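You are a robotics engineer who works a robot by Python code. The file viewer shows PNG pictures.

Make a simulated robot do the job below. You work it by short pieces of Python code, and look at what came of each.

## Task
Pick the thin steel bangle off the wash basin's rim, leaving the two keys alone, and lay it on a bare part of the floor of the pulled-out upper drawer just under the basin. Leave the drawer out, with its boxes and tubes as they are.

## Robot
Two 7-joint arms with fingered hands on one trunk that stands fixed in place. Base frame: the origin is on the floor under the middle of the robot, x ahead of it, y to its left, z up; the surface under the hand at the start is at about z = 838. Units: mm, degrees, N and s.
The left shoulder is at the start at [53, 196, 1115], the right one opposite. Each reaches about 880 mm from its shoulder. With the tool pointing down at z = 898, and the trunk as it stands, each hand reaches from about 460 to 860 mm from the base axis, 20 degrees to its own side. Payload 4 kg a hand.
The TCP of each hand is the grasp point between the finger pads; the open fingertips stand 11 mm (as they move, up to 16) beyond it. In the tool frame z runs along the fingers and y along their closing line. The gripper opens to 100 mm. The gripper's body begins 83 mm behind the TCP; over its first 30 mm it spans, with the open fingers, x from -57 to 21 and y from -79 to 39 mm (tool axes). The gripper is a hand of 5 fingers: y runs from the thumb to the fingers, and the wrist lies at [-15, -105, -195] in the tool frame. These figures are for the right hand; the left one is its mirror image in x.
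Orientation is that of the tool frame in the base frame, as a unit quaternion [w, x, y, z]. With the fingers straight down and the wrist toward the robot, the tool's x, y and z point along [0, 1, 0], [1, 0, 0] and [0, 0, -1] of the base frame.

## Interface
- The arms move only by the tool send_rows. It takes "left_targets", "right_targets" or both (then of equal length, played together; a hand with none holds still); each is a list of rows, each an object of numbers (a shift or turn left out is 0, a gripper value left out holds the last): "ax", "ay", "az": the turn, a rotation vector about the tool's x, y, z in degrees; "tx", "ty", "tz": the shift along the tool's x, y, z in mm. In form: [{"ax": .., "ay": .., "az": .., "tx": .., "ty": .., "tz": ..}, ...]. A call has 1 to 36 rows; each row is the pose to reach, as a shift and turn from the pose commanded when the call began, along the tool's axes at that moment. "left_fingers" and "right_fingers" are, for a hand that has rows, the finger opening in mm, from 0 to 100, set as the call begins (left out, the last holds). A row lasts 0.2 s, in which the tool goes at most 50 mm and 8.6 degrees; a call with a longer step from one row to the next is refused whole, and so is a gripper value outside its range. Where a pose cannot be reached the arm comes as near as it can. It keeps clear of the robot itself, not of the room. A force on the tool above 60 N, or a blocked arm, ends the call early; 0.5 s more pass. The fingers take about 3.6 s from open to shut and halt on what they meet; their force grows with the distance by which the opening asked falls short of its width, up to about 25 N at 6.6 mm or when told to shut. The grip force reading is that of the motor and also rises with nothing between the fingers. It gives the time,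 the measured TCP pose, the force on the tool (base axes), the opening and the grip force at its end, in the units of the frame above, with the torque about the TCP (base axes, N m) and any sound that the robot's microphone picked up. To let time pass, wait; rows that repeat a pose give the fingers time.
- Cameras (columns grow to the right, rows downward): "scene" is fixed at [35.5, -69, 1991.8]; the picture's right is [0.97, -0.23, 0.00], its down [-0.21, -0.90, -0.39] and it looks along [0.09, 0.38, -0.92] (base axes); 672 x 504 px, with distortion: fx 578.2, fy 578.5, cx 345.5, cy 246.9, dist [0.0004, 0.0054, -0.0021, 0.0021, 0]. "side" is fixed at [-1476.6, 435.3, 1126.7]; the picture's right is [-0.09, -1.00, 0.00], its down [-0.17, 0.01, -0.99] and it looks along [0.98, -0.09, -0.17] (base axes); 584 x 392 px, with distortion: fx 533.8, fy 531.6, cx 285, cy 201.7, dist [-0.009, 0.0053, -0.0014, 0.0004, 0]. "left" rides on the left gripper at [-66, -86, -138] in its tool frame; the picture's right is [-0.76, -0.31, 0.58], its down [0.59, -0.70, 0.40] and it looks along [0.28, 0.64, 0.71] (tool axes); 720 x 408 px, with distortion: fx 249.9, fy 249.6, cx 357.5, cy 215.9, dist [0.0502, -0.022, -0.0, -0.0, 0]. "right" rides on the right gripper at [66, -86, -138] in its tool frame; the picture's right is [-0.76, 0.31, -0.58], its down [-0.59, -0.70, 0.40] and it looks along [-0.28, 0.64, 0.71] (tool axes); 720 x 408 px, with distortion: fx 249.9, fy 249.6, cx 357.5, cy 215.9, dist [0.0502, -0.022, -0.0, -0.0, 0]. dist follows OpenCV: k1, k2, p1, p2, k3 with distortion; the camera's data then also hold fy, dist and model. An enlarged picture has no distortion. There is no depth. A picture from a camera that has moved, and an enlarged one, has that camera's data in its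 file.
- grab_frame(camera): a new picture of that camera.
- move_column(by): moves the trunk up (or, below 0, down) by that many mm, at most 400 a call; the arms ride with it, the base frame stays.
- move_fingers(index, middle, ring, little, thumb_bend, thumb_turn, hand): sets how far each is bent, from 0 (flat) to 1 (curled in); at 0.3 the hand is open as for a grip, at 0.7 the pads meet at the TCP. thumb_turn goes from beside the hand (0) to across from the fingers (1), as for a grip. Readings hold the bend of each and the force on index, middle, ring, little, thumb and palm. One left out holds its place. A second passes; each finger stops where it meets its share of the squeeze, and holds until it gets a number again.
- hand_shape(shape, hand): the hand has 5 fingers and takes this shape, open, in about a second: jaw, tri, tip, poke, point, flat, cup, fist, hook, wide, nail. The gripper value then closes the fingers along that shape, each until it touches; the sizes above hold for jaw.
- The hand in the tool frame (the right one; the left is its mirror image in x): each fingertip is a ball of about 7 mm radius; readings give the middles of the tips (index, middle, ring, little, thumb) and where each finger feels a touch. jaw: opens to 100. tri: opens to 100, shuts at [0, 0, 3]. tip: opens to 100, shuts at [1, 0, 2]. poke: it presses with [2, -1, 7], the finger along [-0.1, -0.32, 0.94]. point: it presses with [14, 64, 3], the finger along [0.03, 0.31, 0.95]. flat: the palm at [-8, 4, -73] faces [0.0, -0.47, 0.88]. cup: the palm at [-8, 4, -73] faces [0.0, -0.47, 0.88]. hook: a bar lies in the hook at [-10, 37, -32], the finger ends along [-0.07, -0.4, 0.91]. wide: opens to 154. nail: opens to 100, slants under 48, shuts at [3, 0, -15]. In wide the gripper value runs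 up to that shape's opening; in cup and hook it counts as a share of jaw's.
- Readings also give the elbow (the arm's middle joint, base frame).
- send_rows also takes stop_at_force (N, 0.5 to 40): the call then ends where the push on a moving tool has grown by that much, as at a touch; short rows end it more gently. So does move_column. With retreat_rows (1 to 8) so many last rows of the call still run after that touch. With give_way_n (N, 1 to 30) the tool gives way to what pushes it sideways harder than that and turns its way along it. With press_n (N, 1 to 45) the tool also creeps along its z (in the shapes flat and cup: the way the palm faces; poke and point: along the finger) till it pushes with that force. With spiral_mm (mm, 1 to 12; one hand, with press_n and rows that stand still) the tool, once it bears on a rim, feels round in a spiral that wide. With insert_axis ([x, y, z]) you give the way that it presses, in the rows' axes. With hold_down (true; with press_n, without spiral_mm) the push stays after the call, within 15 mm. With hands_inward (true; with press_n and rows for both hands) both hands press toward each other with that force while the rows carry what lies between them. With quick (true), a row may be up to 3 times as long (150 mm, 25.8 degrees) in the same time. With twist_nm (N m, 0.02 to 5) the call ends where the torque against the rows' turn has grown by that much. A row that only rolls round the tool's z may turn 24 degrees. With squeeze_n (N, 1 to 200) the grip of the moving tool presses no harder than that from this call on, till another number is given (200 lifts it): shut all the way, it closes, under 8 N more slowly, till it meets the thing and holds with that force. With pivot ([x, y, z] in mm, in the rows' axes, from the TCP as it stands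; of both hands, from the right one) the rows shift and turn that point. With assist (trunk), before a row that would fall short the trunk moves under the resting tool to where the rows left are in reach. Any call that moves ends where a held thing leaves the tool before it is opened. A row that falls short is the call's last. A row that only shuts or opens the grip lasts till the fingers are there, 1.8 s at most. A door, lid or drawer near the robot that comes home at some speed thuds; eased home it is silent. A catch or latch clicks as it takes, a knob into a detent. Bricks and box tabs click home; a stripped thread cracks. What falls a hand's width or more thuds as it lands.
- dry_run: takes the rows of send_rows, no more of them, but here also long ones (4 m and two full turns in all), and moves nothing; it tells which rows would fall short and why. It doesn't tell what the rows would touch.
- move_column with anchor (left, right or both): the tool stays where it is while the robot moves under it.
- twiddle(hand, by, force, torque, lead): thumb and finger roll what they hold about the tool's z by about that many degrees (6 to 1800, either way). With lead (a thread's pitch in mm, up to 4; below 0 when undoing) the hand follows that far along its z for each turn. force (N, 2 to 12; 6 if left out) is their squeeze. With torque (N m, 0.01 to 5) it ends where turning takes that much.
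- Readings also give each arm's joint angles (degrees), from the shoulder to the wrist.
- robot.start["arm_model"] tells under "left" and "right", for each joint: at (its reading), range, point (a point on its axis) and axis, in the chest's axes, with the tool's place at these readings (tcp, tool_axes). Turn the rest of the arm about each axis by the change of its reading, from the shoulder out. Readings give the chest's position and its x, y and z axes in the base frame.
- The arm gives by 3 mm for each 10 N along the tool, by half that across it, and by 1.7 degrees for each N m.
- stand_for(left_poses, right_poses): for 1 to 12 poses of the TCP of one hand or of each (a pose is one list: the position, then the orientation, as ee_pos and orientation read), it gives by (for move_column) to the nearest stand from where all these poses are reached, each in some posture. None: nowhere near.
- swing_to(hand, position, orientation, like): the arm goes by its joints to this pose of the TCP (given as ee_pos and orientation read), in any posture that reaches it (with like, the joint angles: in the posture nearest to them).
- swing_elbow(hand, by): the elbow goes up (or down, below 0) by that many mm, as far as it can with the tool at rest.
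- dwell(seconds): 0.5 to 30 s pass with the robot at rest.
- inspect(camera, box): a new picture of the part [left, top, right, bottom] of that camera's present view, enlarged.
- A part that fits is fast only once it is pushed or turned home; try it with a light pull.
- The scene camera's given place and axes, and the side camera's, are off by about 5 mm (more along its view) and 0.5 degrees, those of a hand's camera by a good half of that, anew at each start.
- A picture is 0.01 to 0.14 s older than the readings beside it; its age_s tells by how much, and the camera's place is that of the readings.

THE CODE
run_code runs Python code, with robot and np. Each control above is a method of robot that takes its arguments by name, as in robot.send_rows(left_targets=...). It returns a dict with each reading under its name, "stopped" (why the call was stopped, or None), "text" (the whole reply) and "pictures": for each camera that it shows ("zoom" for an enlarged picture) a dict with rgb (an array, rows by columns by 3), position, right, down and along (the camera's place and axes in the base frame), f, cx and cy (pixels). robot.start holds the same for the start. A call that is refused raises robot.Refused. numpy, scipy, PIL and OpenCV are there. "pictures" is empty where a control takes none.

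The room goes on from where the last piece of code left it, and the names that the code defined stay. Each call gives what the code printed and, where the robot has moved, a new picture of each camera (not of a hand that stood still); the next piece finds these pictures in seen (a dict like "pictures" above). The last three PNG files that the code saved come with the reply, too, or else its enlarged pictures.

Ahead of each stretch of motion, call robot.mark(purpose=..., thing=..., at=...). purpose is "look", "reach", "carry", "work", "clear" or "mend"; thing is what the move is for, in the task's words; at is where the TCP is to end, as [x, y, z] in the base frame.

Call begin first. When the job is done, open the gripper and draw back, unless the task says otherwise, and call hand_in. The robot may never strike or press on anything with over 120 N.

Request:
begin()

```text
The code runs in /workdir/runs/start0.
t: 0.0
left_ee_pos: [428.8, 457.2, 1045.0]
left_orientation: [0.0, 0.707, 0.707, 0.0]
left_ft_force: [0.4, 0.1, -0.3]
left_moment: [-0.01, -0.01, 0.03]
left_grip_width: 100.0
left_finger_force: 0.1
left_shape: jaw
left_bend: [0.3, 0.3, 0.3, 0.3, 0.3, 0.98]
left_finger forces: [0.0, 0.1, 0.0, 0.0, 0.1, 0.0]
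left_fingertips: [[-5.8, 55.5, 0.4], [10.9, 57.9, 4.5], [27.6, 58.2, 1.1], [43.0, 53.3, -20.9], [0.1, -57.7, 2.5]]
left_joint angles: [18.7, 69.7, 28.5, 115.3, 74.2, -99.7, 14.8]
left_elbow: [101.7, 522.9, 1019.1]
right_ee_pos: [530.6, 96.9, 1079.3]
right_orientation: [-0.001, 0.707, 0.707, 0.0]
right_ft_force: [-0.3, 1.2, -0.1]
right_moment: [0.0, -0.03, 0.03]
right_grip_width: 100.0
right_finger_force: 0.0
right_shape: jaw
right_bend: [0.3, 0.3, 0.3, 0.3, 0.3, 0.98]
right_finger forces: [0.1, 0.0, 0.0, 0.1, 0.0, 0.1]
right_fingertips: [[6.6, 54.5, -0.1], [-11.7, 56.5, 3.9], [-28.5, 57.1, 0.0], [-42.4, 53.8, -21.2], [0.4, -58.0, 3.2]]
right_joint angles: [117.8, 10.8, -88.0, 95.1, -105.4, 90.4, -96.1]
right_elbow: [371.0, -231.8, 1241.1]
trunk travel left (down, up): [-314.0, 433.0]
chest position: [35.1, -0.4, 1116.8]
chest axes: [[0.9937, 0.0002, -0.1118], [-0.0002, 1.0, -0.0002], [0.1118, 0.0002, 0.9937]]
at 0 s; pictures: scene, right, left, side
```

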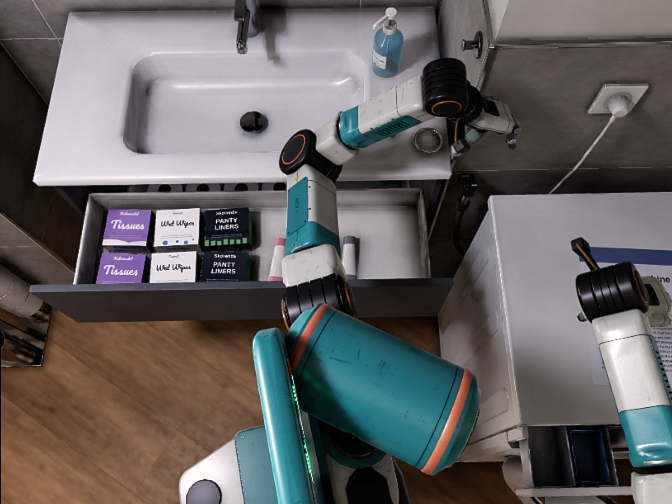

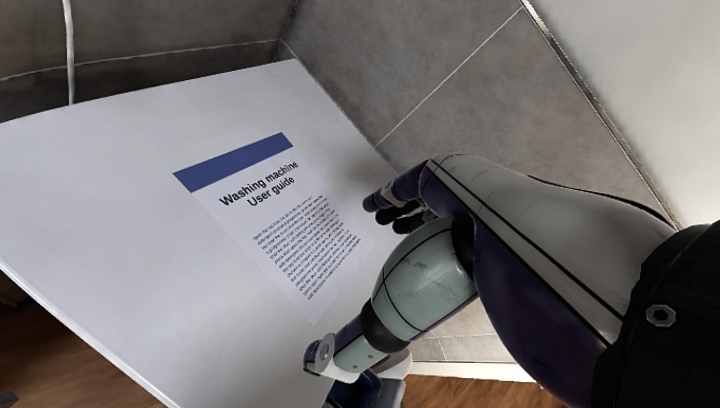

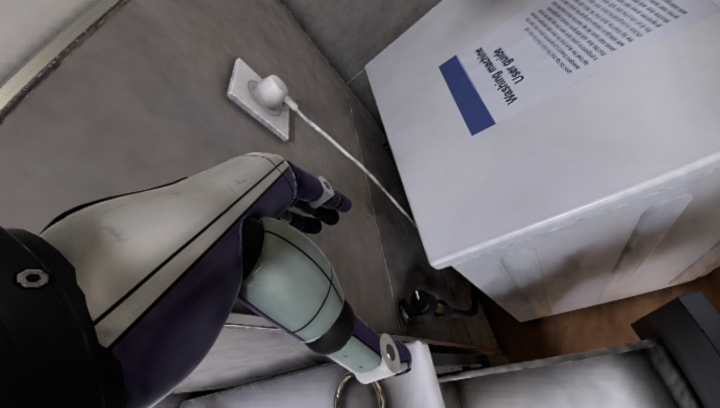

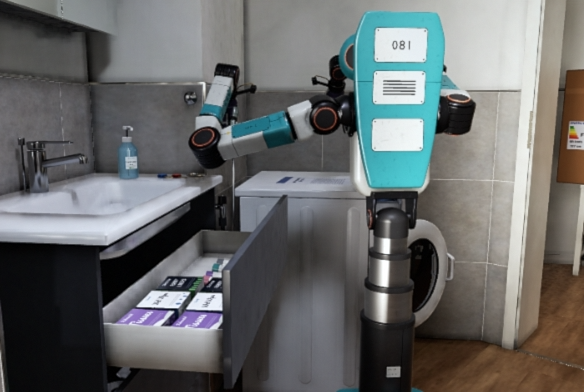

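```python
print(robot.start.keys())
print(robot.start['arm_model'])
for k,v in robot.start['pictures'].items():
    print(k,{a:(b if a!='rgb' else b.shape) for a,b in v.items()})
z1=robot.inspect(camera='scene',box=[380,90,492,174])
z2=robot.inspect(camera='side',box=[140,150,240,217])
z3=robot.inspect(camera='scene',box=[250,160,474,328])
for z in (z1,z2,z3):
    print(z['text']); print({a:(b if a!='rgb' else b.shape) for a,b in z['pictures']['zoom'].items()})
```

```text
dict_keys(['stopped', 'text', 't', 'left_ee_pos', 'left_orientation', 'left_ft_force', 'left_moment', 'left_grip_width', 'left_finger_force', 'left_shape', 'left_bend', 'left_finger forces', 'left_fingertips', 'left_joint angles', 'left_elbow', 'right_ee_pos', 'right_orientation', 'right_ft_force', 'right_moment', 'right_grip_width', 'right_finger_force', 'right_shape', 'right_bend', 'right_finger forces', 'right_fingertips', 'right_joint angles', 'right_elbow', 'trunk travel left (down, up)', 'chest position', 'chest axes', 'pictures', 'arm_model'])
{'left': {'at': [18.69, 69.74, 28.45, 115.28, 74.24, -99.73, 14.75], 'range': [[-66.0, 170.0], [-23.0, 147.0], [-147.0, 147.0], [2.0, 144.0], [-164.0, 164.0], [-115.0, 115.0], [-172.0, 172.0]], 'point': [[19.5, 125.0, 0.3], [19.5, 196.0, 0.3], [31.0, 292.6, -33.5], [78.6, 523.0, -90.8], [149.0, 525.4, -11.8], [273.1, 471.2, 155.8], [310.9, 471.2, 115.9]], 'axis': [[0.0, -1.0, -0.0002], [0.9471, 0.0, 0.3209], [-0.1111, -0.9382, 0.3279], [0.7159, -0.3044, -0.6284], [-0.5758, 0.2516, -0.7779], [-0.1855, -0.9669, -0.1754], [-0.6875, 0.0002, 0.7262]], 'slides': [False, False, False, False, False, False, False], 'tcp': [399.4, 456.2, -26.1], 'tool_axes': [[0.0006, 1.0, 0.0003], [0.9937, -0.0006, 0.112], [0.112, 0.0002, -0.9937]]}, 'right': {'at': [117.76, 10.78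, -87.96, 95.05, -105.36, 90.42, -96.07], 'range': [[-66.0, 170.0], [-23.0, 147.0], [-147.0, 147.0], [2.0, 144.0], [-164.0, 164.0], [-115.0, 115.0], [-172.0, 172.0]], 'point': [[19.5, -125.4, 0.2], [19.5, -196.4, 0.2], [109.0, -215.7, 47.4], [322.3, -230.7, 161.0], [356.3, -133.0, 183.1], [371.7, 81.2, 199.9], [409.5, 81.2, 159.9]], 'axis': [[0.0, -1.0, -0.0002], [0.4662, 0.0002, -0.8847], [0.8691, -0.1871, 0.4579], [-0.4718, -0.0351, 0.881], [0.0716, 0.9944, 0.078], [-0.7225, 0.1056, -0.6833], [0.6871, 0.0002, -0.7265]], 'slides': [False, False, False, False, False, False, False], 'tcp': [498.0, 96.3, 17.9], 'tool_axes': [[-0.0002, 1.0, 0.0001], [0.9938, 0.0001, 0.1116], [0.1116, 0.0001, -0.9938]]}}
scene {'position': array([  35.5,  -69. , 1991.8]), 'right': array([ 0.9741, -0.2262,  0.    ]), 'down': array([-0.2081, -0.8963, -0.3916]), 'along': array([ 0.0886,  0.3815, -0.9201]), 'f': 578.2, 'cx': 345.5, 'cy': 246.9, 'fy': 578.5, 'dist': array([ 0.0004,  0.0054, -0.0021,  0.0021,  0.    ]), 'model': 'radial', 'age_s': 0.097, 'rgb': (504, 672, 3)}
right {'position': array([ 445.7,  162. , 1216.3]), 'right': array([ 0.307 , -0.7567,  0.5772]), 'down': array([-0.7035, -0.5889, -0.398 ]), 'along': array([ 0.641 , -0.2838, -0.7131]), 'f': 249.9, 'cx': 357.5, 'cy': 215.9, 'fy': 249.6, 'dist': array([ 0.0502, -0.022 , -0.    , -0.    ,  0.    ]), 'model': 'radial', 'age_s': 0.031, 'rgb': (408, 720, 3)}
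left {'position': array([ 340.9,  389.3, 1182.8]), 'right': array([-0.3073, -0.757 , -0.5766]), 'down': array([-0.7034,  0.5888, -0.3982]), 'along': array([ 0.641 ,  0.2832, -0.7134]), 'f': 249.9, 'cx': 357.5, 'cy': 215.9, 'fy': 249.6, 'dist': array([ 0.0502, -0.022 , -0.    , -0.    ,  0.    ]), 'model': 'radial', 'age_s': 0.03, 'rgb': (408, 720, 3)}
side {'position': array([-1476.6,   435.3,  1126.7]), 'right': array([-0.0892, -0.996 ,  0.    ]), 'down': array([-0.168 ,  0.015 , -0.9857]), 'along': array([ 0.9818, -0.0879, -0.1686]), 'f': 533.8, 'cx': 285.0, 'cy': 201.7, 'fy': 531.6, 'dist': array([-0.009 ,  0.0053, -0.0014,  0.0004,  0.    ]), 'model': 'radial', 'age_s': 0.087, 'rgb': (392, 584, 3)}
6.01 times; it has an f, cx and cy of its own
{'position': array([  35.5,  -69. , 1991.8]), 'right': array([ 0.9741, -0.2262,  0.    ]), 'down': array([-0.2081, -0.8963, -0.3916]), 'along': array([ 0.0886,  0.3815, -0.9201]), 'f': 3473.6, 'cx': -206.4, 'cy': 941.1, 'age_s': 0.097, 'rgb': (506, 672, 3)}
5.81 times; it has an f, cx and cy of its own
{'position': array([-1476.6,   435.3,  1126.7]), 'right': array([-0.0892, -0.996 ,  0.    ]), 'down': array([-0.168 ,  0.015 , -0.9857]), 'along': array([ 0.9818, -0.0879, -0.1686]), 'f': 3101.0, 'cx': 844.1, 'cy': 301.5, 'age_s': 0.087, 'rgb': (391, 584, 3)}
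3.00 times; it has an f, cx and cy of its own
{'position': array([  35.5,  -69. , 1991.8]), 'right': array([ 0.9741, -0.2262,  0.    ]), 'down': array([-0.2081, -0.8963, -0.3916]), 'along': array([ 0.0886,  0.3815, -0.9201]), 'f': 1734.2, 'cx': 286.9, 'cy': 261.0, 'age_s': 0.097, 'rgb': (506, 672, 3)}
at 0 s; pictures: 002_zoom.png, 003_zoom.png, 004_zoom.png
```

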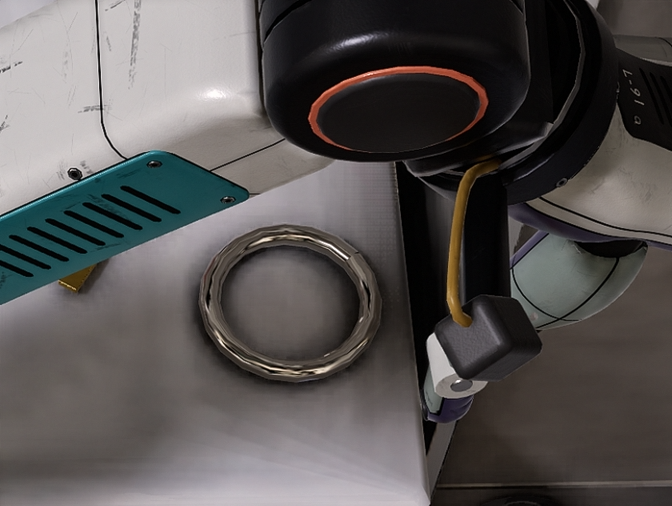

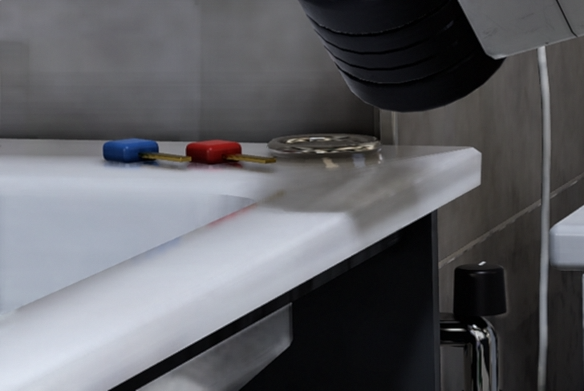

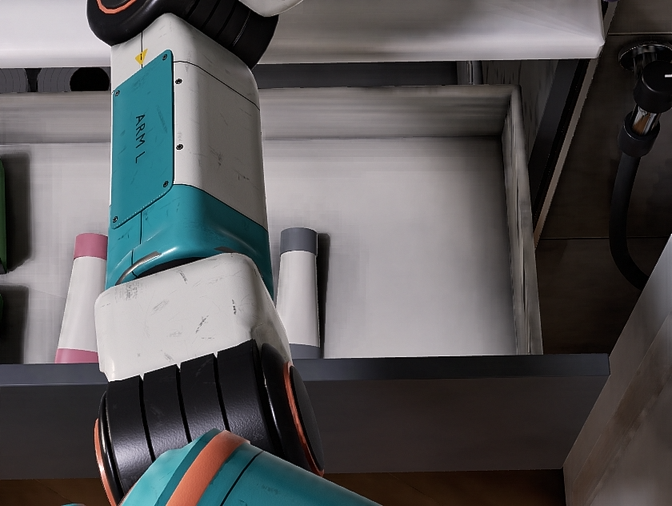

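```python
import cv2
from PIL import Image, ImageDraw
from scipy.spatial.transform import Rotation as Rot
np.set_printoptions(precision=3,suppress=True)
def ray(c,u,v):
    if 'dist' in c:
        K=np.array([[c['f'],0,c['cx']],[0,c.get('fy',c['f']),c['cy']],[0,0,1.]])
        x,y=cv2.undistortPoints(np.array([[[u,v]]],float),K,np.array(c['dist'],float))[0,0]
    else:
        x=(u-c['cx'])/c['f'];y=(v-c['cy'])/c['f']
    d=x*np.array(c['right'])+y*np.array(c['down'])+np.array(c['along'])
    return np.array(c['position'],float),d/np.linalg.norm(d)
def onz(c,u,v,z):
    o,d=ray(c,u,v);return o+d*(z-o[2])/d[2]
def tri(*obs):
    A=np.zeros((3,3));b=np.zeros(3);R=[]
    for c,u,v in obs:
        o,d=ray(c,u,v);M=np.eye(3)-np.outer(d,d);A+=M;b+=M@o;R.append((o,M))
    p=np.linalg.solve(A,b)
    return p,[round(float(np.linalg.norm(M@(p-o))),1) for o,M in R]
def proj(c,p):
    q=np.array(p,float)-c['position'];x=q@c['right'];y=q@c['down'];z=q@c['along']
    if 'dist' in c:
        K=np.array([[c['f'],0,c['cx']],[0,c.get('fy',c['f']),c['cy']],[0,0,1.]])
        return cv2.projectPoints(np.array([[x,y,z]]),np.zeros(3),np.zeros(3),K,np.array(c['dist'],float))[0][0,0]
    return np.array([c['f']*x/z+c['cx'],c['f']*y/z+c['cy']])
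Z1,Z2,Z3=[z['pictures']['zoom'] for z in (z1,z2,z3)]
P0=robot.start['pictures']
print('bangle',tri((Z1,290,303),(Z2,324,144)))
print('corner',tri((Z1,428,497),(Z2,478,150)),tri((Z3,603,45),(Z2,478,150)))
print('keytip',tri((Z1,69,285),(Z2,274,160)))
z4=robot.inspect(camera='left',box=[300,306,480,408])
z5=robot.inspect(camera='side',box=[80,180,320,392])
z6=robot.inspect(camera='left',box=[420,238,720,408])
```

```text
bangle (array([374.253, 582.431, 910.156]), [3.3, 3.3])
corner (array([401.287, 494.216, 903.11 ]), [5.2, 5.2]) (array([400.102, 492.443, 902.302]), [3.2, 3.2])
keytip (array([296.941, 605.955, 911.214]), [4.7, 4.7])
at 0 s; pictures: 005_zoom.png, 006_zoom.png, 007_zoom.png
```

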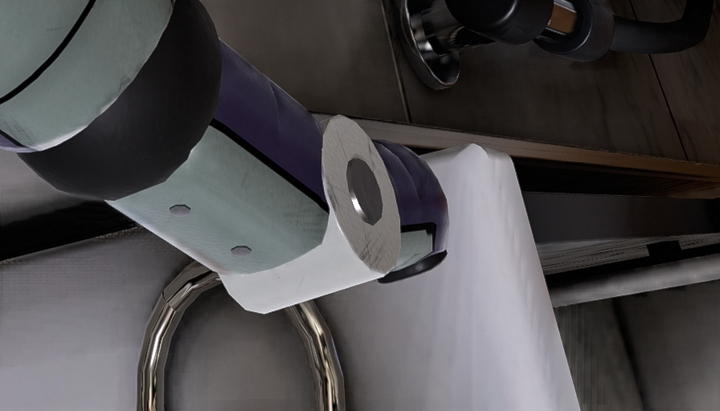

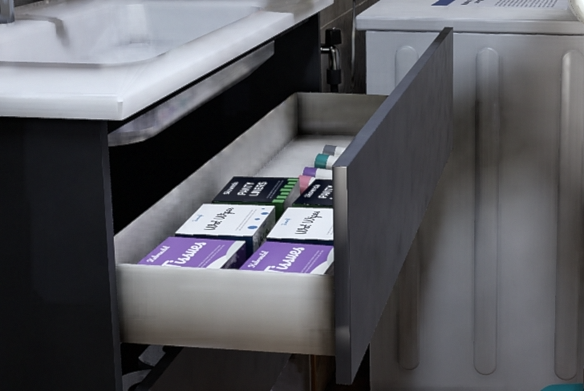

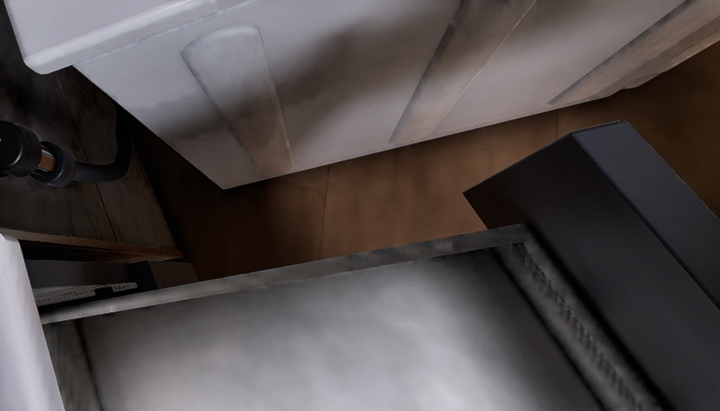

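```python
Z4,Z5,Z6=[z['pictures']['zoom'] for z in (z4,z5,z6)]
print('basin corner',tri((Z3,603,45),(Z2,478,150),(Z4,475,147)), tri((Z3,603,45),(Z4,475,147)))
print('drawer back right top corner',tri((Z3,519,87),(Z5,297,92)))
print('drawer back right floor corner',tri((Z3,501,137),(Z5,298,134)))
print('front panel top right inner', tri((Z3,608,354),(Z5,446,27),(Z6,571,132)),tri((Z3,608,354),(Z6,571,132)))
print('front panel top right outer', tri((Z3,610,374),(Z5,453,28),(Z6,626,121)))
print('front panel top left outer', tri((P0['scene'],30,292),(Z5,346,166)))
print('grey tube cap', tri((Z3,299,232),(Z5,327,148)))
for z in (895,900,905,910):
    print(z,'basin corner',onz(Z3,603,45,z),onz(Z4,475,147,z),onz(P0['scene'],34,181,z), onz(P0['scene'],436,8,z))
for z in (900,905,910,915):
    pts=[onz(Z1,*p,z) for p in [(199,303),(382,303),(290,225),(290,381)]]
    print(z,pts,np.mean(pts,0),np.linalg.norm(pts[0]-pts[1]),np.linalg.norm(pts[2]-pts[3]))
    pts=[onz(Z4,*p,z) for p in [(138,395),(345,395),(162,293),(318,310),(190,264)]]
    print('  L',pts)
for z in (600,620,640,660):
    print(z,onz(Z3,501,137,z),onz(Z3,515,354,z),onz(Z6,492,250,z),onz(Z6,78,322,z),onz(Z6,598,408,z),onz(Z6,104,408,z))
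```

```text
basin corner (array([399.498, 492.971, 902.566]), [2.7, 3.8, 1.3]) (array([396.534, 489.679, 914.661]), [0.0, 0.0])
drawer back right top corner (array([383.059, 566.08 , 712.297]), [5.2, 5.2])
drawer back right floor corner (array([376.486, 564.597, 629.788]), [3.7, 3.7])
front panel top right inner (array([349.117, 282.398, 839.693]), [5.5, 6.5, 1.6]) (array([348.712, 285.881, 846.784]), [0.5, 0.5])
front panel top right outer (array([345.915, 268.212, 838.465]), [5.6, 5.5, 1.2])
front panel top left outer (array([-523.994,  455.744,  837.22 ]), [2.8, 2.8])
grey tube cap (array([179.399, 502.923, 656.863]), [4.7, 4.7])
895 basin corner [403.153 499.848 895.   ] [400.582 497.069 895.   ] [-482.816  689.136  895.   ] [506.451 964.365 895.   ]
900 basin corner [401.477 497.254 900.   ] [399.545 495.197 900.   ] [-480.453  685.68   900.   ] [504.304 959.654 900.   ]
905 basin corner [399.801 494.661 905.   ] [398.508 493.325 905.   ] [-478.09   682.224  905.   ] [502.158 954.943 905.   ]
910 basin corner [398.125 492.068 910.   ] [397.471 491.453 910.   ] [-475.727  678.768  910.   ] [500.011 950.233 910.   ]
900 [array([345.102, 600.05 , 900.   ]), array([411.162, 584.71 , 900.   ]), array([387.618, 625.531, 900.   ]), array([368.484, 559.993, 900.   ])] [378.092 592.571 900.   ] 67.81770357540728 68.27334253834381
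  L [array([384.619, 622.899, 900.   ]), array([363.268, 556.476, 900.   ]), array([405.214, 606.033, 900.   ]), array([382.892, 556.368, 900.   ]), array([408.429, 593.531, 900.   ])]
905 [array([343.684, 596.986, 905.   ]), array([409.442, 581.716, 905.   ]), array([386.005, 622.35 , 905.   ]), array([366.959, 557.113, 905.   ])] [376.523 589.541 905.   ] 67.50712607231418 67.96067839409433
  L [array([383.846, 618.769, 905.   ]), array([362.872, 553.521, 905.   ]), array([404.077, 602.201, 905.   ]), array([382.149, 553.414, 905.   ]), array([407.235, 589.92 , 905.   ])]
910 [array([342.267, 593.922, 910.   ]), array([407.722, 578.723, 910.   ]), array([384.393, 619.169, 910.   ]), array([365.435, 554.232, 910.   ])] [374.954 586.512 910.   ] 67.19654856922112 67.64801424984454
  L [array([383.073, 614.639, 910.   ]), array([362.477, 550.565, 910.   ]), array([402.939, 598.369, 910.   ]), array([381.407, 550.46 , 910.   ]), array([406.041, 586.309, 910.   ])]
915 [array([340.849, 590.858, 915.   ]), array([406.001, 575.729, 915.   ]), array([382.78 , 615.989, 915.   ]), array([363.91 , 551.352, 915.   ])] [373.385 583.482 915.   ] 66.88597106612804 67.33535010559515
  L [array([382.3  , 610.508, 915.   ]), array([362.081, 547.609, 915.   ]), array([401.802, 594.537, 915.   ]), array([380.664, 547.507, 915.   ]), array([404.847, 582.698, 915.   ])]
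600 [384.565 582.611 600.   ] [339.51  380.117 600.   ] [315.029 295.634 600.   ] [373.048 573.446 600.   ] [235.253 314.523 600.   ] [315.799 585.827 600.   ]
620 [379.549 573.247 620.   ] [335.141 373.664 620.   ] [315.917 298.848 620.   ] [371.945 567.127 620.   ] [238.879 317.089 620.   ] [316.66  579.083 620.   ]
640 [374.533 563.884 640.   ] [330.773 367.21  640.   ] [316.805 302.063 640.   ] [370.841 560.808 640.   ] [242.504 319.655 640.   ] [317.522 572.339 640.   ]
660 [369.517 554.52  660.   ] [326.404 360.756 660.   ] [317.693 305.277 660.   ] [369.738 554.488 660.   ] [246.13  322.221 660.   ] [318.383 565.594 660.   ]
at 0 s; pictures: none, as the robot has not moved
```

```python
z7=robot.inspect(camera='scene',box=[400,0,672,204])
z8=robot.inspect(camera='side',box=[110,50,320,191])
z9=robot.inspect(camera='left',box=[150,200,520,408])
Z7,Z8,Z9=[z['pictures']['zoom'] for z in (z7,z8,z9)]
```

```text
at 0 s; pictures: 008_zoom.png, 009_zoom.png, 010_zoom.png
```

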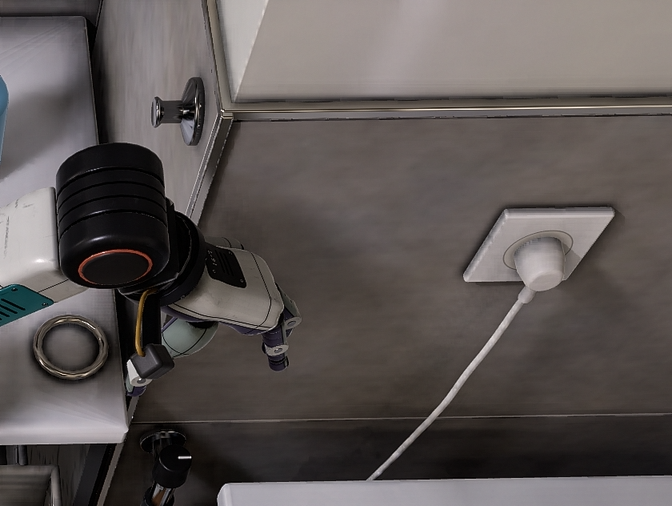

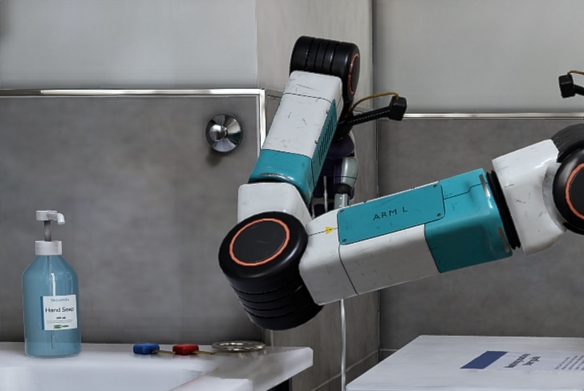

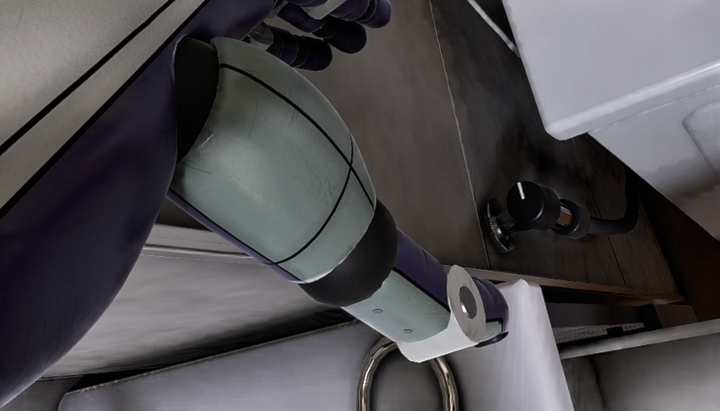

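```python
th=np.radians(-12.05);U=np.array([np.cos(th),np.sin(th),0]);V=np.array([-np.sin(th),np.cos(th),0]);W=np.array([0,0,1.])
def uv(p): p=np.array(p,float);return np.array([p@U,p@V,p[2]])
def xy(u,v,z): return u*U+v*V+z*W
for n,o in dict(wallcorner=[(Z7,226,112),(Z8,262,92)],hook=[(Z7,157,111),(Z8,217,133)],bottle=[(P0['scene'],391,11),(Z8,46,211)],
   wmcorner=[(Z7,222,485),(Z9,553,135)], basinback=[(Z7,84,17),(Z9,66,394)], tap=[(Z7,178,457),(Z9,527,202)]).items():
    p,e=tri(*o);print(n,p,uv(p),e)
# wall edge in left cam
for px in [(150,237),(250,255),(470,270),(660,297)]:
    o,d=ray(Z9,*px)
    for uu in (300,): 
        t=(uu-o@U)/(d@U);print(px,uv(o+t*d))
print('keys',[uv(onz(Z2,*p,908)) for p in [(130,160),(190,161),(213,162),(274,162)]], uv(onz(Z1,69,285,910)),uv(onz(Z1,88,266,910)))
AM=robot.start['arm_model']['left']
def chest(r): return np.array(r['chest position'],float),np.array(r['chest axes'],float).T
def fk(q,ch):
    cp,cR=ch
    R=np.eye(3);t=np.zeros(3);pts=[]
    for i in range(7):
        p=np.array(AM['point'][i]);a=np.array(AM['axis'][i]);a=a/np.linalg.norm(a)
        pts.append(R@p+t)
        Ri=Rot.from_rotvec(a*np.radians(q[i]-AM['at'][i])).as_matrix()
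        t=t+R@(p-Ri@p);R=R@Ri
    tcp=R@np.array(AM['tcp'])+t;T=R@np.array(AM['tool_axes']).T
    return cp+cR@tcp,cR@T,np.array([cp+cR@p for p in pts])
print(fk(robot.start['left_joint angles'],chest(robot.start)))
r=robot.dry_run(left_targets=[dict(tx=100,ty=-60,tz=120)])
print(r)
```

```text
wallcorner [ 431.879  548.909 1223.712] [ 307.77   626.975 1223.712] [4.0, 4.0]
hook [ 410.075  603.679 1172.301] [ 275.013  675.987 1172.301] [3.3, 3.3]
bottle [ 334.317  800.343 1079.028] [ 159.867  852.501 1079.028] [3.0, 3.0]
wmcorner [480.457 448.146 855.306] [376.313 538.574 855.306] [2.3, 2.3]
basinback [503.461 972.262 891.823] [ 289.393 1055.944  891.823] [0.6, 0.6]
tap [451.822 486.121 853.058] [340.381 569.735 853.058] [2.3, 2.3]
(150, 237) [ 300.     605.897 1092.679]
(250, 255) [ 300.     613.591 1046.953]
(470, 270) [300.    599.669 895.876]
(660, 297) [300.    614.294 281.75 ]
keys [array([160.502, 734.026, 908.   ]), array([160.179, 698.541, 908.   ]), array([157.324, 684.085, 908.   ]), array([161.502, 649.716, 908.   ])] [163.389 660.947 910.   ] [170.804 669.102 910.   ]
(array([ 429.134,  455.875, 1046.392]), array([[-0.001,  1.   ,  0.002],
       [ 1.   ,  0.001, -0.001],
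       [-0.001,  0.002, -1.   ]]), array([[  54.486,  124.604, 1114.893],
       [  54.471,  195.604, 1114.879],
       [  62.121,  292.175, 1079.922],
       [ 102.997,  522.532, 1017.484],
       [ 181.708,  524.991, 1088.2  ],
       [ 323.601,  470.915, 1241.065],
       [ 356.781,  470.918, 1197.25 ]]))
{'stopped': None, 'text': 'every row is in reach\nleft fingertips at the last pose, as now bent (base frame): [[423.0, 550.0, 926.0], [425.0, 567.0, 922.0], [426.0, 584.0, 926.0], [421.0, 599.0, 947.0], [310.0, 556.0, 923.0]]', 'every row is in reach': '', 'left fingertips at the last pose, as now bent (base frame)': [[423.0, 550.0, 926.0], [425.0, 567.0, 922.0], [426.0, 584.0, 926.0], [421.0, 599.0, 947.0], [310.0, 556.0, 923.0]], 'pictures': {}}
at 0 s; pictures: scene, side
```

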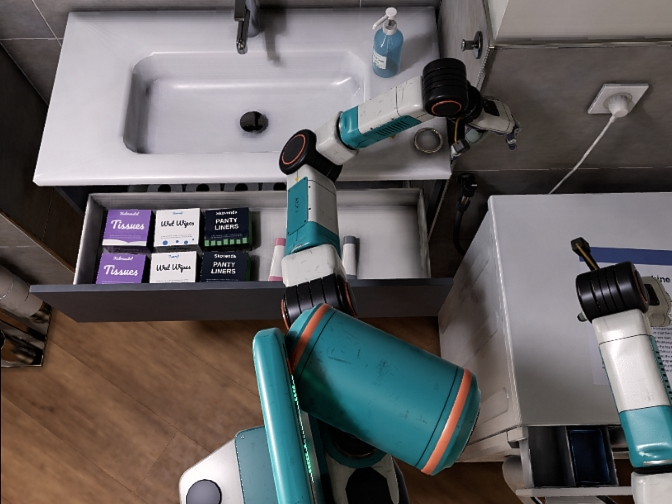

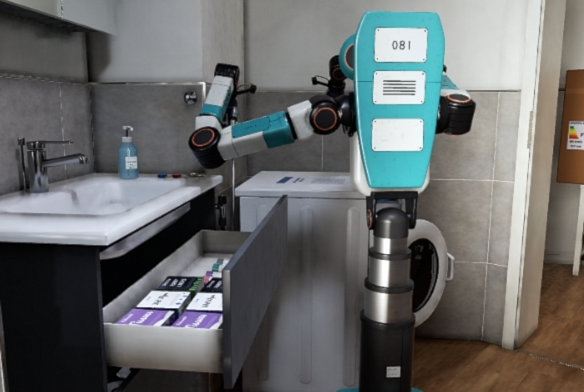

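```python
from scipy.optimize import least_squares
def Rtool(psi_uv):
    a=np.radians(psi_uv)+th
    y=np.array([np.cos(a),np.sin(a),0]);z=np.array([0,0,-1.]);return np.array([np.cross(y,z),y,z]).T
def quat(R):
    q=Rot.from_matrix(R).as_quat();return [float(q[3]),float(q[0]),float(q[1]),float(q[2])]
def qR(q): return Rot.from_quat([q[1],q[2],q[3],q[0]]).as_matrix()
lo,hi=np.array(AM['range']).T
def ik(p,R,ez,q0,ch):
    def f(q):
        t,T,P=fk(q,ch)
        return np.r_[t-p,300*Rot.from_matrix(T@R.T).as_rotvec(),0.3*(P[3,2]-ez)]
    s=least_squares(f,np.clip(q0,lo+1,hi-1),bounds=(lo,hi));return s.x,np.abs(s.fun).max()
ch=chest(robot.start);q0=np.array(robot.start['left_joint angles'])
for name,p,psi in [('mid',xy(205,550,1020),12),('grasp',xy(215,641,902),12),('grasp',xy(219,632,902),30),('over',xy(155,473,950),0),('place',xy(155,473,630),0)]:
    q=q0
    for ez in (1020,1080,1140,1200,1260,1320):
        q,e=ik(p,Rtool(psi),ez,q,ch);P=fk(q,ch)[2]
        print(name,ez,q.round(0),round(e,1),'elbow',uv(P[3]).round(0),'wrist',uv(P[5]).round(0))
```

```text
mid 1020 [-40.  62.  84. 124.  87. -91.   6.] 0.0 elbow [-148.  493. 1020.] wrist [  99.  543. 1215.]
mid 1080 [-66.  62.  99. 124.  93. -78.   6.] 0.6 elbow [-182.  485. 1078.] wrist [  99.  543. 1215.]
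mid 1140 [-66.  62.  99. 124.  93. -79.   6.] 18.3 elbow [-180.  486. 1079.] wrist [ 101.  543. 1217.]
mid 1200 [-66.  63.  99. 123.  93. -79.   6.] 36.0 elbow [-178.  488. 1080.] wrist [ 103.  543. 1218.]
mid 1260 [-66.  63.  99. 123.  93. -79.   6.] 53.8 elbow [-176.  489. 1081.] wrist [ 105.  544. 1220.]
mid 1320 [-66.  64. 100. 123.  93. -80.   7.] 71.5 elbow [-173.  491. 1082.] wrist [ 108.  544. 1221.]
grasp 1020 [-47.  60.  69. 107.  84. -69. -12.] 0.0 elbow [-161.  485. 1020.] wrist [ 109.  634. 1097.]
grasp 1080 [-66.  63.  78. 107.  90. -59. -11.] 3.1 elbow [-173.  490. 1070.] wrist [ 109.  634. 1097.]
grasp 1140 [-66.  63.  78. 107.  90. -59. -11.] 20.9 elbow [-171.  491. 1070.] wrist [ 111.  635. 1098.]
grasp 1200 [-66.  64.  78. 106.  90. -60. -11.] 38.7 elbow [-169.  492. 1071.] wrist [ 113.  636. 1099.]
grasp 1260 [-66.  64.  78. 106.  90. -60. -11.] 56.5 elbow [-167.  493. 1072.] wrist [ 115.  637. 1100.]
grasp 1320 [-66.  65.  78. 106.  91. -60. -11.] 74.3 elbow [-166.  495. 1072.] wrist [ 117.  638. 1101.]
grasp 1020 [-49.  59.  68. 115.  69. -69.  15.] 0.0 elbow [-168.  481. 1020.] wrist [ 120.  592. 1097.]
grasp 1080 [-66.  62.  77. 115.  73. -61.  18.] 3.7 elbow [-178.  486. 1068.] wrist [ 121.  593. 1097.]
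grasp 1140 [-66.  62.  77. 115.  73. -61.  18.] 21.5 elbow [-176.  488. 1068.] wrist [ 123.  593. 1098.]
grasp 1200 [-66.  63.  77. 115.  73. -61.  18.] 39.3 elbow [-174.  489. 1069.] wrist [ 125.  594. 1099.]
grasp 1260 [-66.  63.  77. 114.  73. -61.  18.] 57.1 elbow [-172.  490. 1070.] wrist [ 127.  595. 1100.]
grasp 1320 [-66.  64.  77. 114.  73. -62.  18.] 74.9 elbow [-170.  492. 1070.] wrist [ 129.  596. 1101.]
over 1020 [-58.  46.  87. 139.  94. -76.  -7.] 0.0 elbow [-235.  422. 1020.] wrist [  50.  488. 1145.]
over 1080 [-66.  46.  90. 139.  96. -71.  -7.] 9.2 elbow [-245.  422. 1049.] wrist [  51.  488. 1146.]
over 1140 [-66.  47.  90. 139.  96. -71.  -7.] 26.9 elbow [-243.  424. 1050.] wrist [  53.  489. 1147.]
over 1200 [-66.  47.  90. 139.  96. -72.  -6.] 44.6 elbow [-241.  427. 1051.] wrist [  55.  489. 1149.]
over 1260 [-66.  48.  90. 138.  96. -72.  -6.] 62.4 elbow [-239.  429. 1052.] wrist [  57.  489. 1150.]
over 1320 [-66.  48.  91. 138.  96. -72.  -5.] 80.1 elbow [-237.  432. 1053.] wrist [  60.  490. 1152.]
place 1020 [-61.  57.  23. 115.  56. -18.  -4.] 0.0 elbow [-200.  457. 1020.] wrist [ 50. 488. 825.]
place 1080 [-66.  64.  22. 114.  41. -12.  16.] 10.5 elbow [-177.  482. 1045.] wrist [ 52. 488. 824.]
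place 1140 [-66.  66.  21. 114.  36. -12.  22.] 27.7 elbow [-169.  488. 1048.] wrist [ 55. 489. 822.]
place 1200 [-66.  68.  20. 113.  28. -11.  32.] 44.7 elbow [-159.  495. 1051.] wrist [ 59. 489. 819.]
place 1260 [-66.  71.  17. 113.  14. -10.  49.] 61.2 elbow [-144.  504. 1056.] wrist [ 63. 488. 814.]
place 1320 [-52. 113. -29. 117. -64. -40. 157.] 49.2 elbow [  61.  541. 1156.] wrist [ 54. 491. 842.]
at 0 s; pictures: none, as the robot has not moved
```

```python
def boxd(p,lo_,hi_):
    d=np.maximum(np.maximum(np.array(lo_)-p,p-np.array(hi_)),0);return np.linalg.norm(d,axis=-1)
OBS=dict(wall=([300,612,0],[1200,1200,2400]),hook=([270,648,1142],[300,704,1200]),basin=([-612,562,875],[288,1050,910]),
 panel=([-610,330,560],[285,353,845]),bottle=([120,810,910],[200,890,1085]),dwall=([248,350,600],[262,640,715]),wm=([372,-60,0],[1000,542,860]),
 boxes=([-560,350,600],[-150,600,730]),tubes=([-110,350,600],[90,540,675]))
g=np.array([[x,y,z] for x in np.linspace(-24,58,5) for y in np.linspace(-68,62,8) for z in np.linspace(-127,-8,6)])
def clear(q,ch):
    t,T,P=fk(q,ch);M=np.array([U,V,W])
    parts=dict(hand=(t+g@T.T,0),cam=(np.array([t+T@[-66,-86,-138]]),28),wrist=(P[5:7],58),fore=(np.linspace(P[4],P[5],8),52),elbow=(P[3:4],78))
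    out={}
    for n,(pts,r_) in parts.items():
        ds={k:boxd(pts@M.T,*b).min()-r_ for k,b in OBS.items()};k=min(ds,key=ds.get);out[n]=(k,int(ds[k]))
    return uv(t).round(0),out
for tgt,psi in [(xy(217,636,985),22),(xy(200,590,1000),22),(xy(205,560,1000),22)]:
    q1,e=ik(tgt,Rtool(psi),1040,[-40,62,84,124,87,-91,6],ch);print(q1,e)
    for s in np.linspace(0,1,9): print('  ',clear(q0+(q1-q0)*s,ch))
```

```text
[-47.971  64.333  80.683 110.82   80.711 -79.927   4.39 ] 1.050466380547732e-11
   (array([ 325.,  535., 1046.]), {'hand': ('wall', 6), 'cam': ('wall', 137), 'wrist': ('wall', 33), 'fore': ('wall', 65), 'elbow': ('basin', 33)})
   (array([ 317.,  545., 1031.]), {'hand': ('wall', 0), 'cam': ('wall', 127), 'wrist': ('wall', 28), 'fore': ('wall', 62), 'elbow': ('basin', 27)})
   (array([ 307.,  556., 1017.]), {'hand': ('wall', 0), 'cam': ('wall', 119), 'wrist': ('wall', 27), 'fore': ('wall', 63), 'elbow': ('basin', 24)})
   (array([ 295.,  568., 1005.]), {'hand': ('wall', 0), 'cam': ('wall', 113), 'wrist': ('wall', 31), 'fore': ('hook', 63), 'elbow': ('basin', 24)})
   (array([281., 580., 995.]), {'hand': ('wall', 0), 'cam': ('wall', 110), 'wrist': ('hook', 32), 'fore': ('hook', 67), 'elbow': ('basin', 27)})
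   (array([266., 594., 988.]), {'hand': ('wall', 0), 'cam': ('wall', 110), 'wrist': ('hook', 37), 'fore': ('hook', 74), 'elbow': ('basin', 32)})
   (array([250., 608., 984.]), {'hand': ('wall', 0), 'cam': ('wall', 113), 'wrist': ('hook', 46), 'fore': ('hook', 84), 'elbow': ('basin', 41)})
   (array([233., 622., 983.]), {'hand': ('wall', 0), 'cam': ('wall', 119), 'wrist': ('hook', 57), 'fore': ('hook', 96), 'elbow': ('basin', 52)})
   (array([217., 636., 985.]), {'hand': ('wall', 16), 'cam': ('hook', 124), 'wrist': ('hook', 70), 'fore': ('hook', 108), 'elbow': ('basin', 66)})
[-51.993  60.874  87.339 120.682  82.506 -82.949  10.304] 3.410605131648481e-13
   (array([ 325.,  535., 1046.]), {'hand': ('wall', 6), 'cam': ('wall', 137), 'wrist': ('wall', 33), 'fore': ('wall', 65), 'elbow': ('basin', 33)})
   (array([ 315.,  539., 1031.]), {'hand': ('wall', 0), 'cam': ('wall', 133), 'wrist': ('wall', 33), 'fore': ('wall', 67), 'elbow': ('basin', 25)})
   (array([ 302.,  544., 1018.]), {'hand': ('wall', 0), 'cam': ('wall', 131), 'wrist': ('wall', 38), 'fore': ('wall', 73), 'elbow': ('basin', 21)})
   (array([ 288.,  551., 1007.]), {'hand': ('wall', 0), 'cam': ('wall', 131), 'wrist': ('wall', 46), 'fore': ('hook', 80), 'elbow': ('basin', 20)})
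   (array([271., 558., 999.]), {'hand': ('wall', 0), 'cam': ('wall', 134), 'wrist': ('hook', 55), 'fore': ('hook', 89), 'elbow': ('basin', 23)})
   (array([254., 566., 994.]), {'hand': ('wall', 0), 'cam': ('wall', 139), 'wrist': ('hook', 64), 'fore': ('basin', 98), 'elbow': ('basin', 30)})
   (array([235., 574., 992.]), {'hand': ('wall', 11), 'cam': ('wall', 146), 'wrist': ('hook', 75), 'fore': ('basin', 104), 'elbow': ('basin', 41)})
   (array([217., 582., 994.]), {'hand': ('hook', 24), 'cam': ('wall', 155), 'wrist': ('hook', 88), 'fore': ('basin', 115), 'elbow': ('basin', 55)})
   (array([ 200.,  590., 1000.]), {'hand': ('hook', 30), 'cam': ('wall', 165), 'wrist': ('hook', 101), 'fore': ('basin', 130), 'elbow': ('basin', 72)})
[-52.388  60.546  87.575 126.341  81.964 -83.482  15.642] 1.7053025658242404e-13
   (array([ 325.,  535., 1046.]), {'hand': ('wall', 6), 'cam': ('wall', 137), 'wrist': ('wall', 33), 'fore': ('wall', 65), 'elbow': ('basin', 33)})
   (array([ 315.,  536., 1032.]), {'hand': ('wall', 2), 'cam': ('wall', 137), 'wrist': ('wall', 36), 'fore': ('wall', 70), 'elbow': ('basin', 25)})
   (array([ 302.,  537., 1019.]), {'hand': ('wall', 0), 'cam': ('wall', 138), 'wrist': ('wall', 43), 'fore': ('wall', 78), 'elbow': ('basin', 20)})
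   (array([ 288.,  540., 1009.]), {'hand': ('wall', 0), 'cam': ('wall', 141), 'wrist': ('wall', 52), 'fore': ('wall', 89), 'elbow': ('basin', 20)})
   (array([ 272.,  544., 1001.]), {'hand': ('wall', 0), 'cam': ('wall', 146), 'wrist': ('wall', 64), 'fore': ('basin', 97), 'elbow': ('basin', 23)})
   (array([255., 548., 996.]), {'hand': ('wall', 1), 'cam': ('wall', 152), 'wrist': ('hook', 76), 'fore': ('basin', 100), 'elbow': ('basin', 30)})
   (array([238., 553., 994.]), {'hand': ('wall', 16), 'cam': ('wall', 161), 'wrist': ('hook', 87), 'fore': ('basin', 106), 'elbow': ('basin', 41)})
   (array([221., 557., 996.]), {'hand': ('hook', 27), 'cam': ('wall', 170), 'wrist': ('hook', 100), 'fore': ('basin', 117), 'elbow': ('basin', 55)})
   (array([ 205.,  560., 1000.]), {'hand': ('hook', 34), 'cam': ('wall', 180), 'wrist': ('hook', 112), 'fore': ('basin', 133), 'elbow': ('basin', 73)})
at 0 s; pictures: none, as the robot has not moved
```

```python
robot.mark(purpose='reach',thing='steel bangle',at=xy(215,641,905).round(0).tolist())
r=robot.hand_shape(shape='nail',hand='left')
print(r['text'])
```

```text
t: 0.9
left_ee_pos: [428.7, 457.2, 1045.1]
left_orientation: [0.0, 0.707, 0.707, 0.0]
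left_ft_force: [-0.3, 0.1, 0.7]
left_moment: [0.01, 0.01, -0.01]
left_grip_width: 100.0
left_finger_force: 0.1
left_shape: nail
left_bend: [0.3, 0.89, 0.9, 0.91, 0.29, 0.98]
left_finger forces: [0.1, 0.0, 0.1, 0.1, 0.0, 0.0]
left_fingertips: [[-1.6, 54.4, -0.2], [9.1, -11.2, -28.9], [24.1, -15.2, -35.0], [35.5, -12.4, -40.3], [0.1, -57.7, 2.5]]
left_joint angles: [18.7, 69.7, 28.5, 115.3, 74.2, -99.7, 14.8]
left_elbow: [101.7, 522.9, 1019.1]
right_ee_pos: [530.6, 96.8, 1079.3]
right_orientation: [-0.001, 0.707, 0.707, 0.0]
right_ft_force: [0.6, 0.2, -0.4]
right_moment: [-0.01, 0.0, -0.02]
right_grip_width: 100.0
right_finger_force: 0.0
right_shape: jaw
right_bend: [0.3, 0.3, 0.3, 0.3, 0.3, 0.98]
right_finger forces: [0.0, 0.1, 0.0, 0.0, 0.1, 0.0]
right_fingertips: [[6.6, 54.5, -0.1], [-11.7, 56.5, 3.9], [-28.5, 57.1, 0.0], [-42.4, 53.8, -21.2], [0.4, -58.0, 3.2]]
right_joint angles: [117.8, 10.8, -88.0, 95.1, -105.4, 90.4, -96.1]
right_elbow: [371.0, -231.8, 1241.1]
trunk travel left (down, up): [-314.0, 433.0]
chest position: [35.0, -0.5, 1116.8]
chest axes: [[0.9937, 0.0001, -0.1118], [-0.0002, 1.0, -0.0002], [0.1118, 0.0002, 0.9937]]
at 1 s; pictures: scene, side
```

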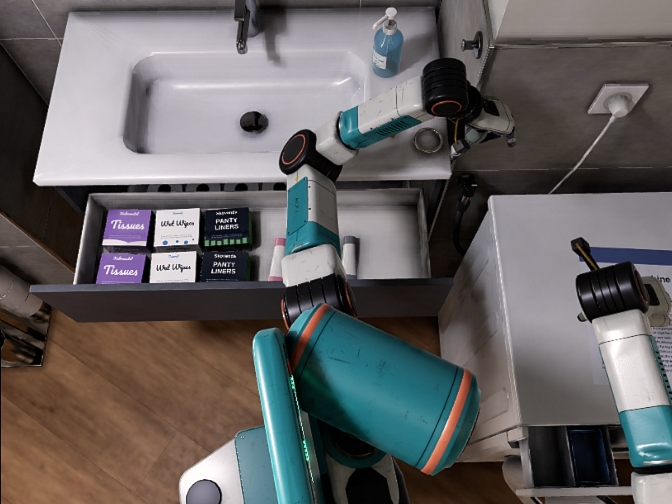

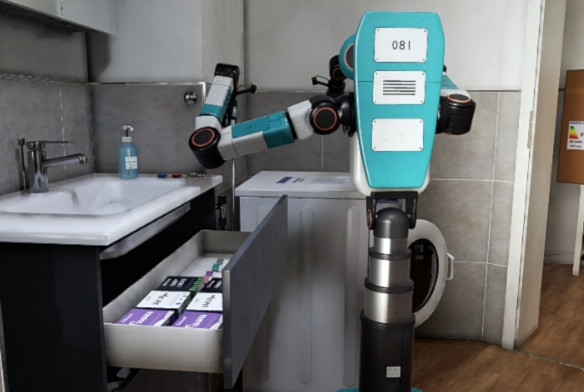

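```python
g=np.array([[x,y,z] for x in np.linspace(-24,58,9) for y in np.linspace(-68,40,12) for z in np.linspace(-127,-20,6)]+[[x,y,z] for x in (-20,0,12) for y in (-68,50,62) for z in np.linspace(-80,11,5)])
for tgt,psi,ez in [(xy(205,560,1010),12,1045),(xy(210,550,1010),8,1045),(xy(212,545,1010),12,1045),(xy(200,575,1010),8,1045)]:
    q1,e=ik(tgt,Rtool(psi),ez,[-40,62,84,124,87,-91,6],ch);print(q1,e)
    for s in np.linspace(0,1,9): print('  ',clear(q0+(q1-q0)*s,ch))
```

```text
[-52.927  61.615  89.432 122.436  89.292 -83.215   4.023] 2.2737367544323206e-13
   (array([ 325.,  535., 1046.]), {'hand': ('wall', 11), 'cam': ('wall', 137), 'wrist': ('wall', 33), 'fore': ('wall', 65), 'elbow': ('basin', 33)})
   (array([ 314.,  536., 1032.]), {'hand': ('wall', 7), 'cam': ('wall', 136), 'wrist': ('wall', 35), 'fore': ('wall', 69), 'elbow': ('basin', 26)})
   (array([ 301.,  538., 1021.]), {'hand': ('wall', 3), 'cam': ('wall', 137), 'wrist': ('wall', 41), 'fore': ('wall', 76), 'elbow': ('basin', 22)})
   (array([ 286.,  541., 1011.]), {'hand': ('wall', 0), 'cam': ('wall', 140), 'wrist': ('wall', 50), 'fore': ('hook', 84), 'elbow': ('basin', 21)})
   (array([ 270.,  545., 1005.]), {'hand': ('wall', 2), 'cam': ('wall', 145), 'wrist': ('hook', 61), 'fore': ('hook', 93), 'elbow': ('basin', 25)})
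   (array([ 253.,  549., 1001.]), {'hand': ('wall', 19), 'cam': ('wall', 153), 'wrist': ('hook', 71), 'fore': ('basin', 103), 'elbow': ('basin', 32)})
   (array([ 236.,  553., 1001.]), {'hand': ('hook', 30), 'cam': ('wall', 163), 'wrist': ('hook', 82), 'fore': ('basin', 110), 'elbow': ('basin', 43)})
   (array([ 220.,  557., 1004.]), {'hand': ('hook', 35), 'cam': ('wall', 174), 'wrist': ('hook', 94), 'fore': ('basin', 122), 'elbow': ('basin', 58)})
   (array([ 205.,  560., 1010.]), {'hand': ('hook', 44), 'cam': ('wall', 185), 'wrist': ('hook', 106), 'fore': ('basin', 137), 'elbow': ('basin', 76)})
[-52.228  62.236  88.634 122.707  91.24  -83.115   1.444] 1.9099388737231494e-12
   (array([ 325.,  535., 1046.]), {'hand': ('wall', 11), 'cam': ('wall', 137), 'wrist': ('wall', 33), 'fore': ('wall', 65), 'elbow': ('basin', 33)})
   (array([ 314.,  535., 1033.]), {'hand': ('wall', 9), 'cam': ('wall', 137), 'wrist': ('wall', 36), 'fore': ('wall', 69), 'elbow': ('basin', 26)})
   (array([ 301.,  536., 1021.]), {'hand': ('wall', 6), 'cam': ('wall', 138), 'wrist': ('wall', 41), 'fore': ('wall', 76), 'elbow': ('basin', 22)})
   (array([ 287.,  538., 1012.]), {'hand': ('wall', 3), 'cam': ('wall', 142), 'wrist': ('wall', 50), 'fore': ('hook', 85), 'elbow': ('basin', 22)})
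   (array([ 271.,  540., 1006.]), {'hand': ('wall', 0), 'cam': ('wall', 148), 'wrist': ('wall', 62), 'fore': ('hook', 93), 'elbow': ('basin', 26)})
   (array([ 255.,  543., 1003.]), {'hand': ('wall', 15), 'cam': ('wall', 156), 'wrist': ('hook', 71), 'fore': ('hook', 104), 'elbow': ('basin', 33)})
   (array([ 239.,  546., 1002.]), {'hand': ('wall', 30), 'cam': ('wall', 166), 'wrist': ('hook', 82), 'fore': ('basin', 111), 'elbow': ('basin', 43)})
   (array([ 224.,  548., 1005.]), {'hand': ('hook', 38), 'cam': ('wall', 177), 'wrist': ('hook', 93), 'fore': ('basin', 122), 'elbow': ('basin', 57)})
   (array([ 210.,  550., 1010.]), {'hand': ('hook', 45), 'cam': ('wall', 188), 'wrist': ('hook', 104), 'fore': ('basin', 137), 'elbow': ('basin', 75)})
[-52.274  62.198  88.674 124.998  88.57  -83.287   7.195] 1.1368683772161603e-13
   (array([ 325.,  535., 1046.]), {'hand': ('wall', 11), 'cam': ('wall', 137), 'wrist': ('wall', 33), 'fore': ('wall', 65), 'elbow': ('basin', 33)})
   (array([ 314.,  535., 1033.]), {'hand': ('wall', 9), 'cam': ('wall', 138), 'wrist': ('wall', 37), 'fore': ('wall', 70), 'elbow': ('basin', 26)})
   (array([ 302.,  535., 1022.]), {'hand': ('wall', 6), 'cam': ('wall', 140), 'wrist': ('wall', 43), 'fore': ('wall', 78), 'elbow': ('basin', 22)})
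   (array([ 287.,  536., 1013.]), {'hand': ('wall', 3), 'cam': ('wall', 144), 'wrist': ('wall', 52), 'fore': ('hook', 88), 'elbow': ('basin', 22)})
   (array([ 272.,  538., 1007.]), {'hand': ('wall', 3), 'cam': ('wall', 150), 'wrist': ('wall', 64), 'fore': ('hook', 97), 'elbow': ('basin', 26)})
   (array([ 256.,  540., 1004.]), {'hand': ('wall', 17), 'cam': ('wall', 158), 'wrist': ('hook', 75), 'fore': ('basin', 105), 'elbow': ('basin', 33)})
   (array([ 241.,  543., 1003.]), {'hand': ('wall', 32), 'cam': ('wall', 168), 'wrist': ('hook', 86), 'fore': ('basin', 112), 'elbow': ('basin', 43)})
   (array([ 226.,  544., 1005.]), {'hand': ('hook', 41), 'cam': ('wall', 179), 'wrist': ('hook', 98), 'fore': ('basin', 123), 'elbow': ('basin', 57)})
   (array([ 212.,  545., 1010.]), {'hand': ('hook', 49), 'cam': ('wall', 189), 'wrist': ('hook', 109), 'fore': ('basin', 138), 'elbow': ('basin', 75)})
[-52.697  61.792  89.361 118.184  92.168 -83.424  -3.554] 2.3942448024172335e-11
   (array([ 325.,  535., 1046.]), {'hand': ('wall', 11), 'cam': ('wall', 137), 'wrist': ('wall', 33), 'fore': ('wall', 65), 'elbow': ('basin', 33)})
   (array([ 313.,  538., 1032.]), {'hand': ('wall', 6), 'cam': ('wall', 134), 'wrist': ('wall', 33), 'fore': ('wall', 67), 'elbow': ('basin', 26)})
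   (array([ 300.,  541., 1020.]), {'hand': ('wall', 0), 'cam': ('wall', 133), 'wrist': ('wall', 38), 'fore': ('wall', 73), 'elbow': ('basin', 22)})
   (array([ 285.,  546., 1010.]), {'hand': ('wall', 0), 'cam': ('wall', 135), 'wrist': ('wall', 46), 'fore': ('hook', 78), 'elbow': ('basin', 22)})
   (array([ 268.,  551., 1003.]), {'hand': ('wall', 1), 'cam': ('wall', 140), 'wrist': ('hook', 54), 'fore': ('hook', 86), 'elbow': ('basin', 25)})
   (array([ 250.,  557., 1000.]), {'hand': ('wall', 17), 'cam': ('wall', 148), 'wrist': ('hook', 63), 'fore': ('hook', 98), 'elbow': ('basin', 32)})
   (array([ 233.,  564., 1000.]), {'hand': ('wall', 24), 'cam': ('wall', 158), 'wrist': ('hook', 75), 'fore': ('basin', 109), 'elbow': ('basin', 43)})
   (array([ 216.,  570., 1003.]), {'hand': ('hook', 30), 'cam': ('wall', 170), 'wrist': ('hook', 88), 'fore': ('basin', 120), 'elbow': ('basin', 58)})
   (array([ 200.,  575., 1010.]), {'hand': ('hook', 40), 'cam': ('hook', 181), 'wrist': ('hook', 100), 'fore': ('basin', 135), 'elbow': ('basin', 75)})
at 1 s; pictures: none, as the robot has not moved
```

```python
tgt=xy(210,508,1020)
q1,e=ik(tgt,Rtool(12),1048,[-40,62,84,124,87,-91,6],ch);print(q1,e)
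res=[clear(q0+(q1-q0)*s,ch) for s in np.linspace(0,1,13)]
print([ (c[1]['hand'][1],c[1]['elbow'][1]) for c in res])
if min(c[1]['hand'][1] for c in res)>=10:
    robot.mark(purpose='reach',thing='steel bangle',at=tgt.round(0).tolist())
    r=robot.swing_to(hand='left',position=tgt.tolist(),orientation=quat(Rtool(12)),like=q1.tolist())
    print(r['text'])
```

```text
[-53.078  62.191  91.795 131.462  89.701 -85.048  13.658] 3.410605131648481e-12
[(11, 33), (12, 28), (13, 24), (14, 22), (14, 22), (15, 23), (18, 26), (26, 31), (35, 37), (45, 45), (55, 54), (65, 65), (74, 77)]
t: 3.9
left_ee_pos: [311.6, 452.9, 1019.4]
left_orientation: [0.001, 0.706, 0.709, -0.002]
left_ft_force: [-0.5, 0.1, 0.6]
left_moment: [-0.02, -0.04, -0.01]
left_grip_width: 99.9
left_finger_force: 0.0
left_shape: nail
left_bend: [0.3, 0.91, 0.93, 0.96, 0.29, 0.98]
left_finger forces: [0.1, 0.0, 0.0, 0.0, 0.1, 0.0]
left_fingertips: [[-1.6, 54.4, -0.2], [9.3, -11.0, -31.7], [23.5, -15.7, -41.7], [33.8, -14.7, -48.3], [0.1, -57.7, 2.5]]
left_joint angles: [-51.0, 62.4, 90.1, 131.5, 89.2, -86.0, 14.2]
left_elbow: [-59.0, 514.3, 1046.5]
right_ee_pos: [530.5, 96.7, 1079.3]
right_orientation: [-0.001, 0.707, 0.707, -0.001]
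right_ft_force: [0.2, 0.2, 0.1]
right_moment: [0.01, 0.01, 0.02]
right_grip_width: 100.0
right_finger_force: 0.1
right_shape: jaw
right_bend: [0.3, 0.3, 0.3, 0.3, 0.3, 0.98]
right_finger forces: [0.1, 0.1, 0.1, 0.1, 0.0, 0.1]
right_fingertips: [[6.6, 54.5, -0.1], [-11.7, 56.5, 3.9], [-28.5, 57.1, 0.0], [-42.4, 53.8, -21.2], [0.4, -58.0, 3.2]]
right_joint angles: [117.7, 10.8, -88.0, 95.1, -105.4, 90.4, -96.1]
right_elbow: [369.8, -231.5, 1240.5]
trunk travel left (down, up): [-314.0, 433.0]
chest position: [33.6, 0.3, 1117.5]
chest axes: [[0.9938, 0.0002, -0.1112], [-0.0002, 1.0, -0.0002], [0.1112, 0.0002, 0.9938]]
at 4 s; pictures: scene, left, side
```

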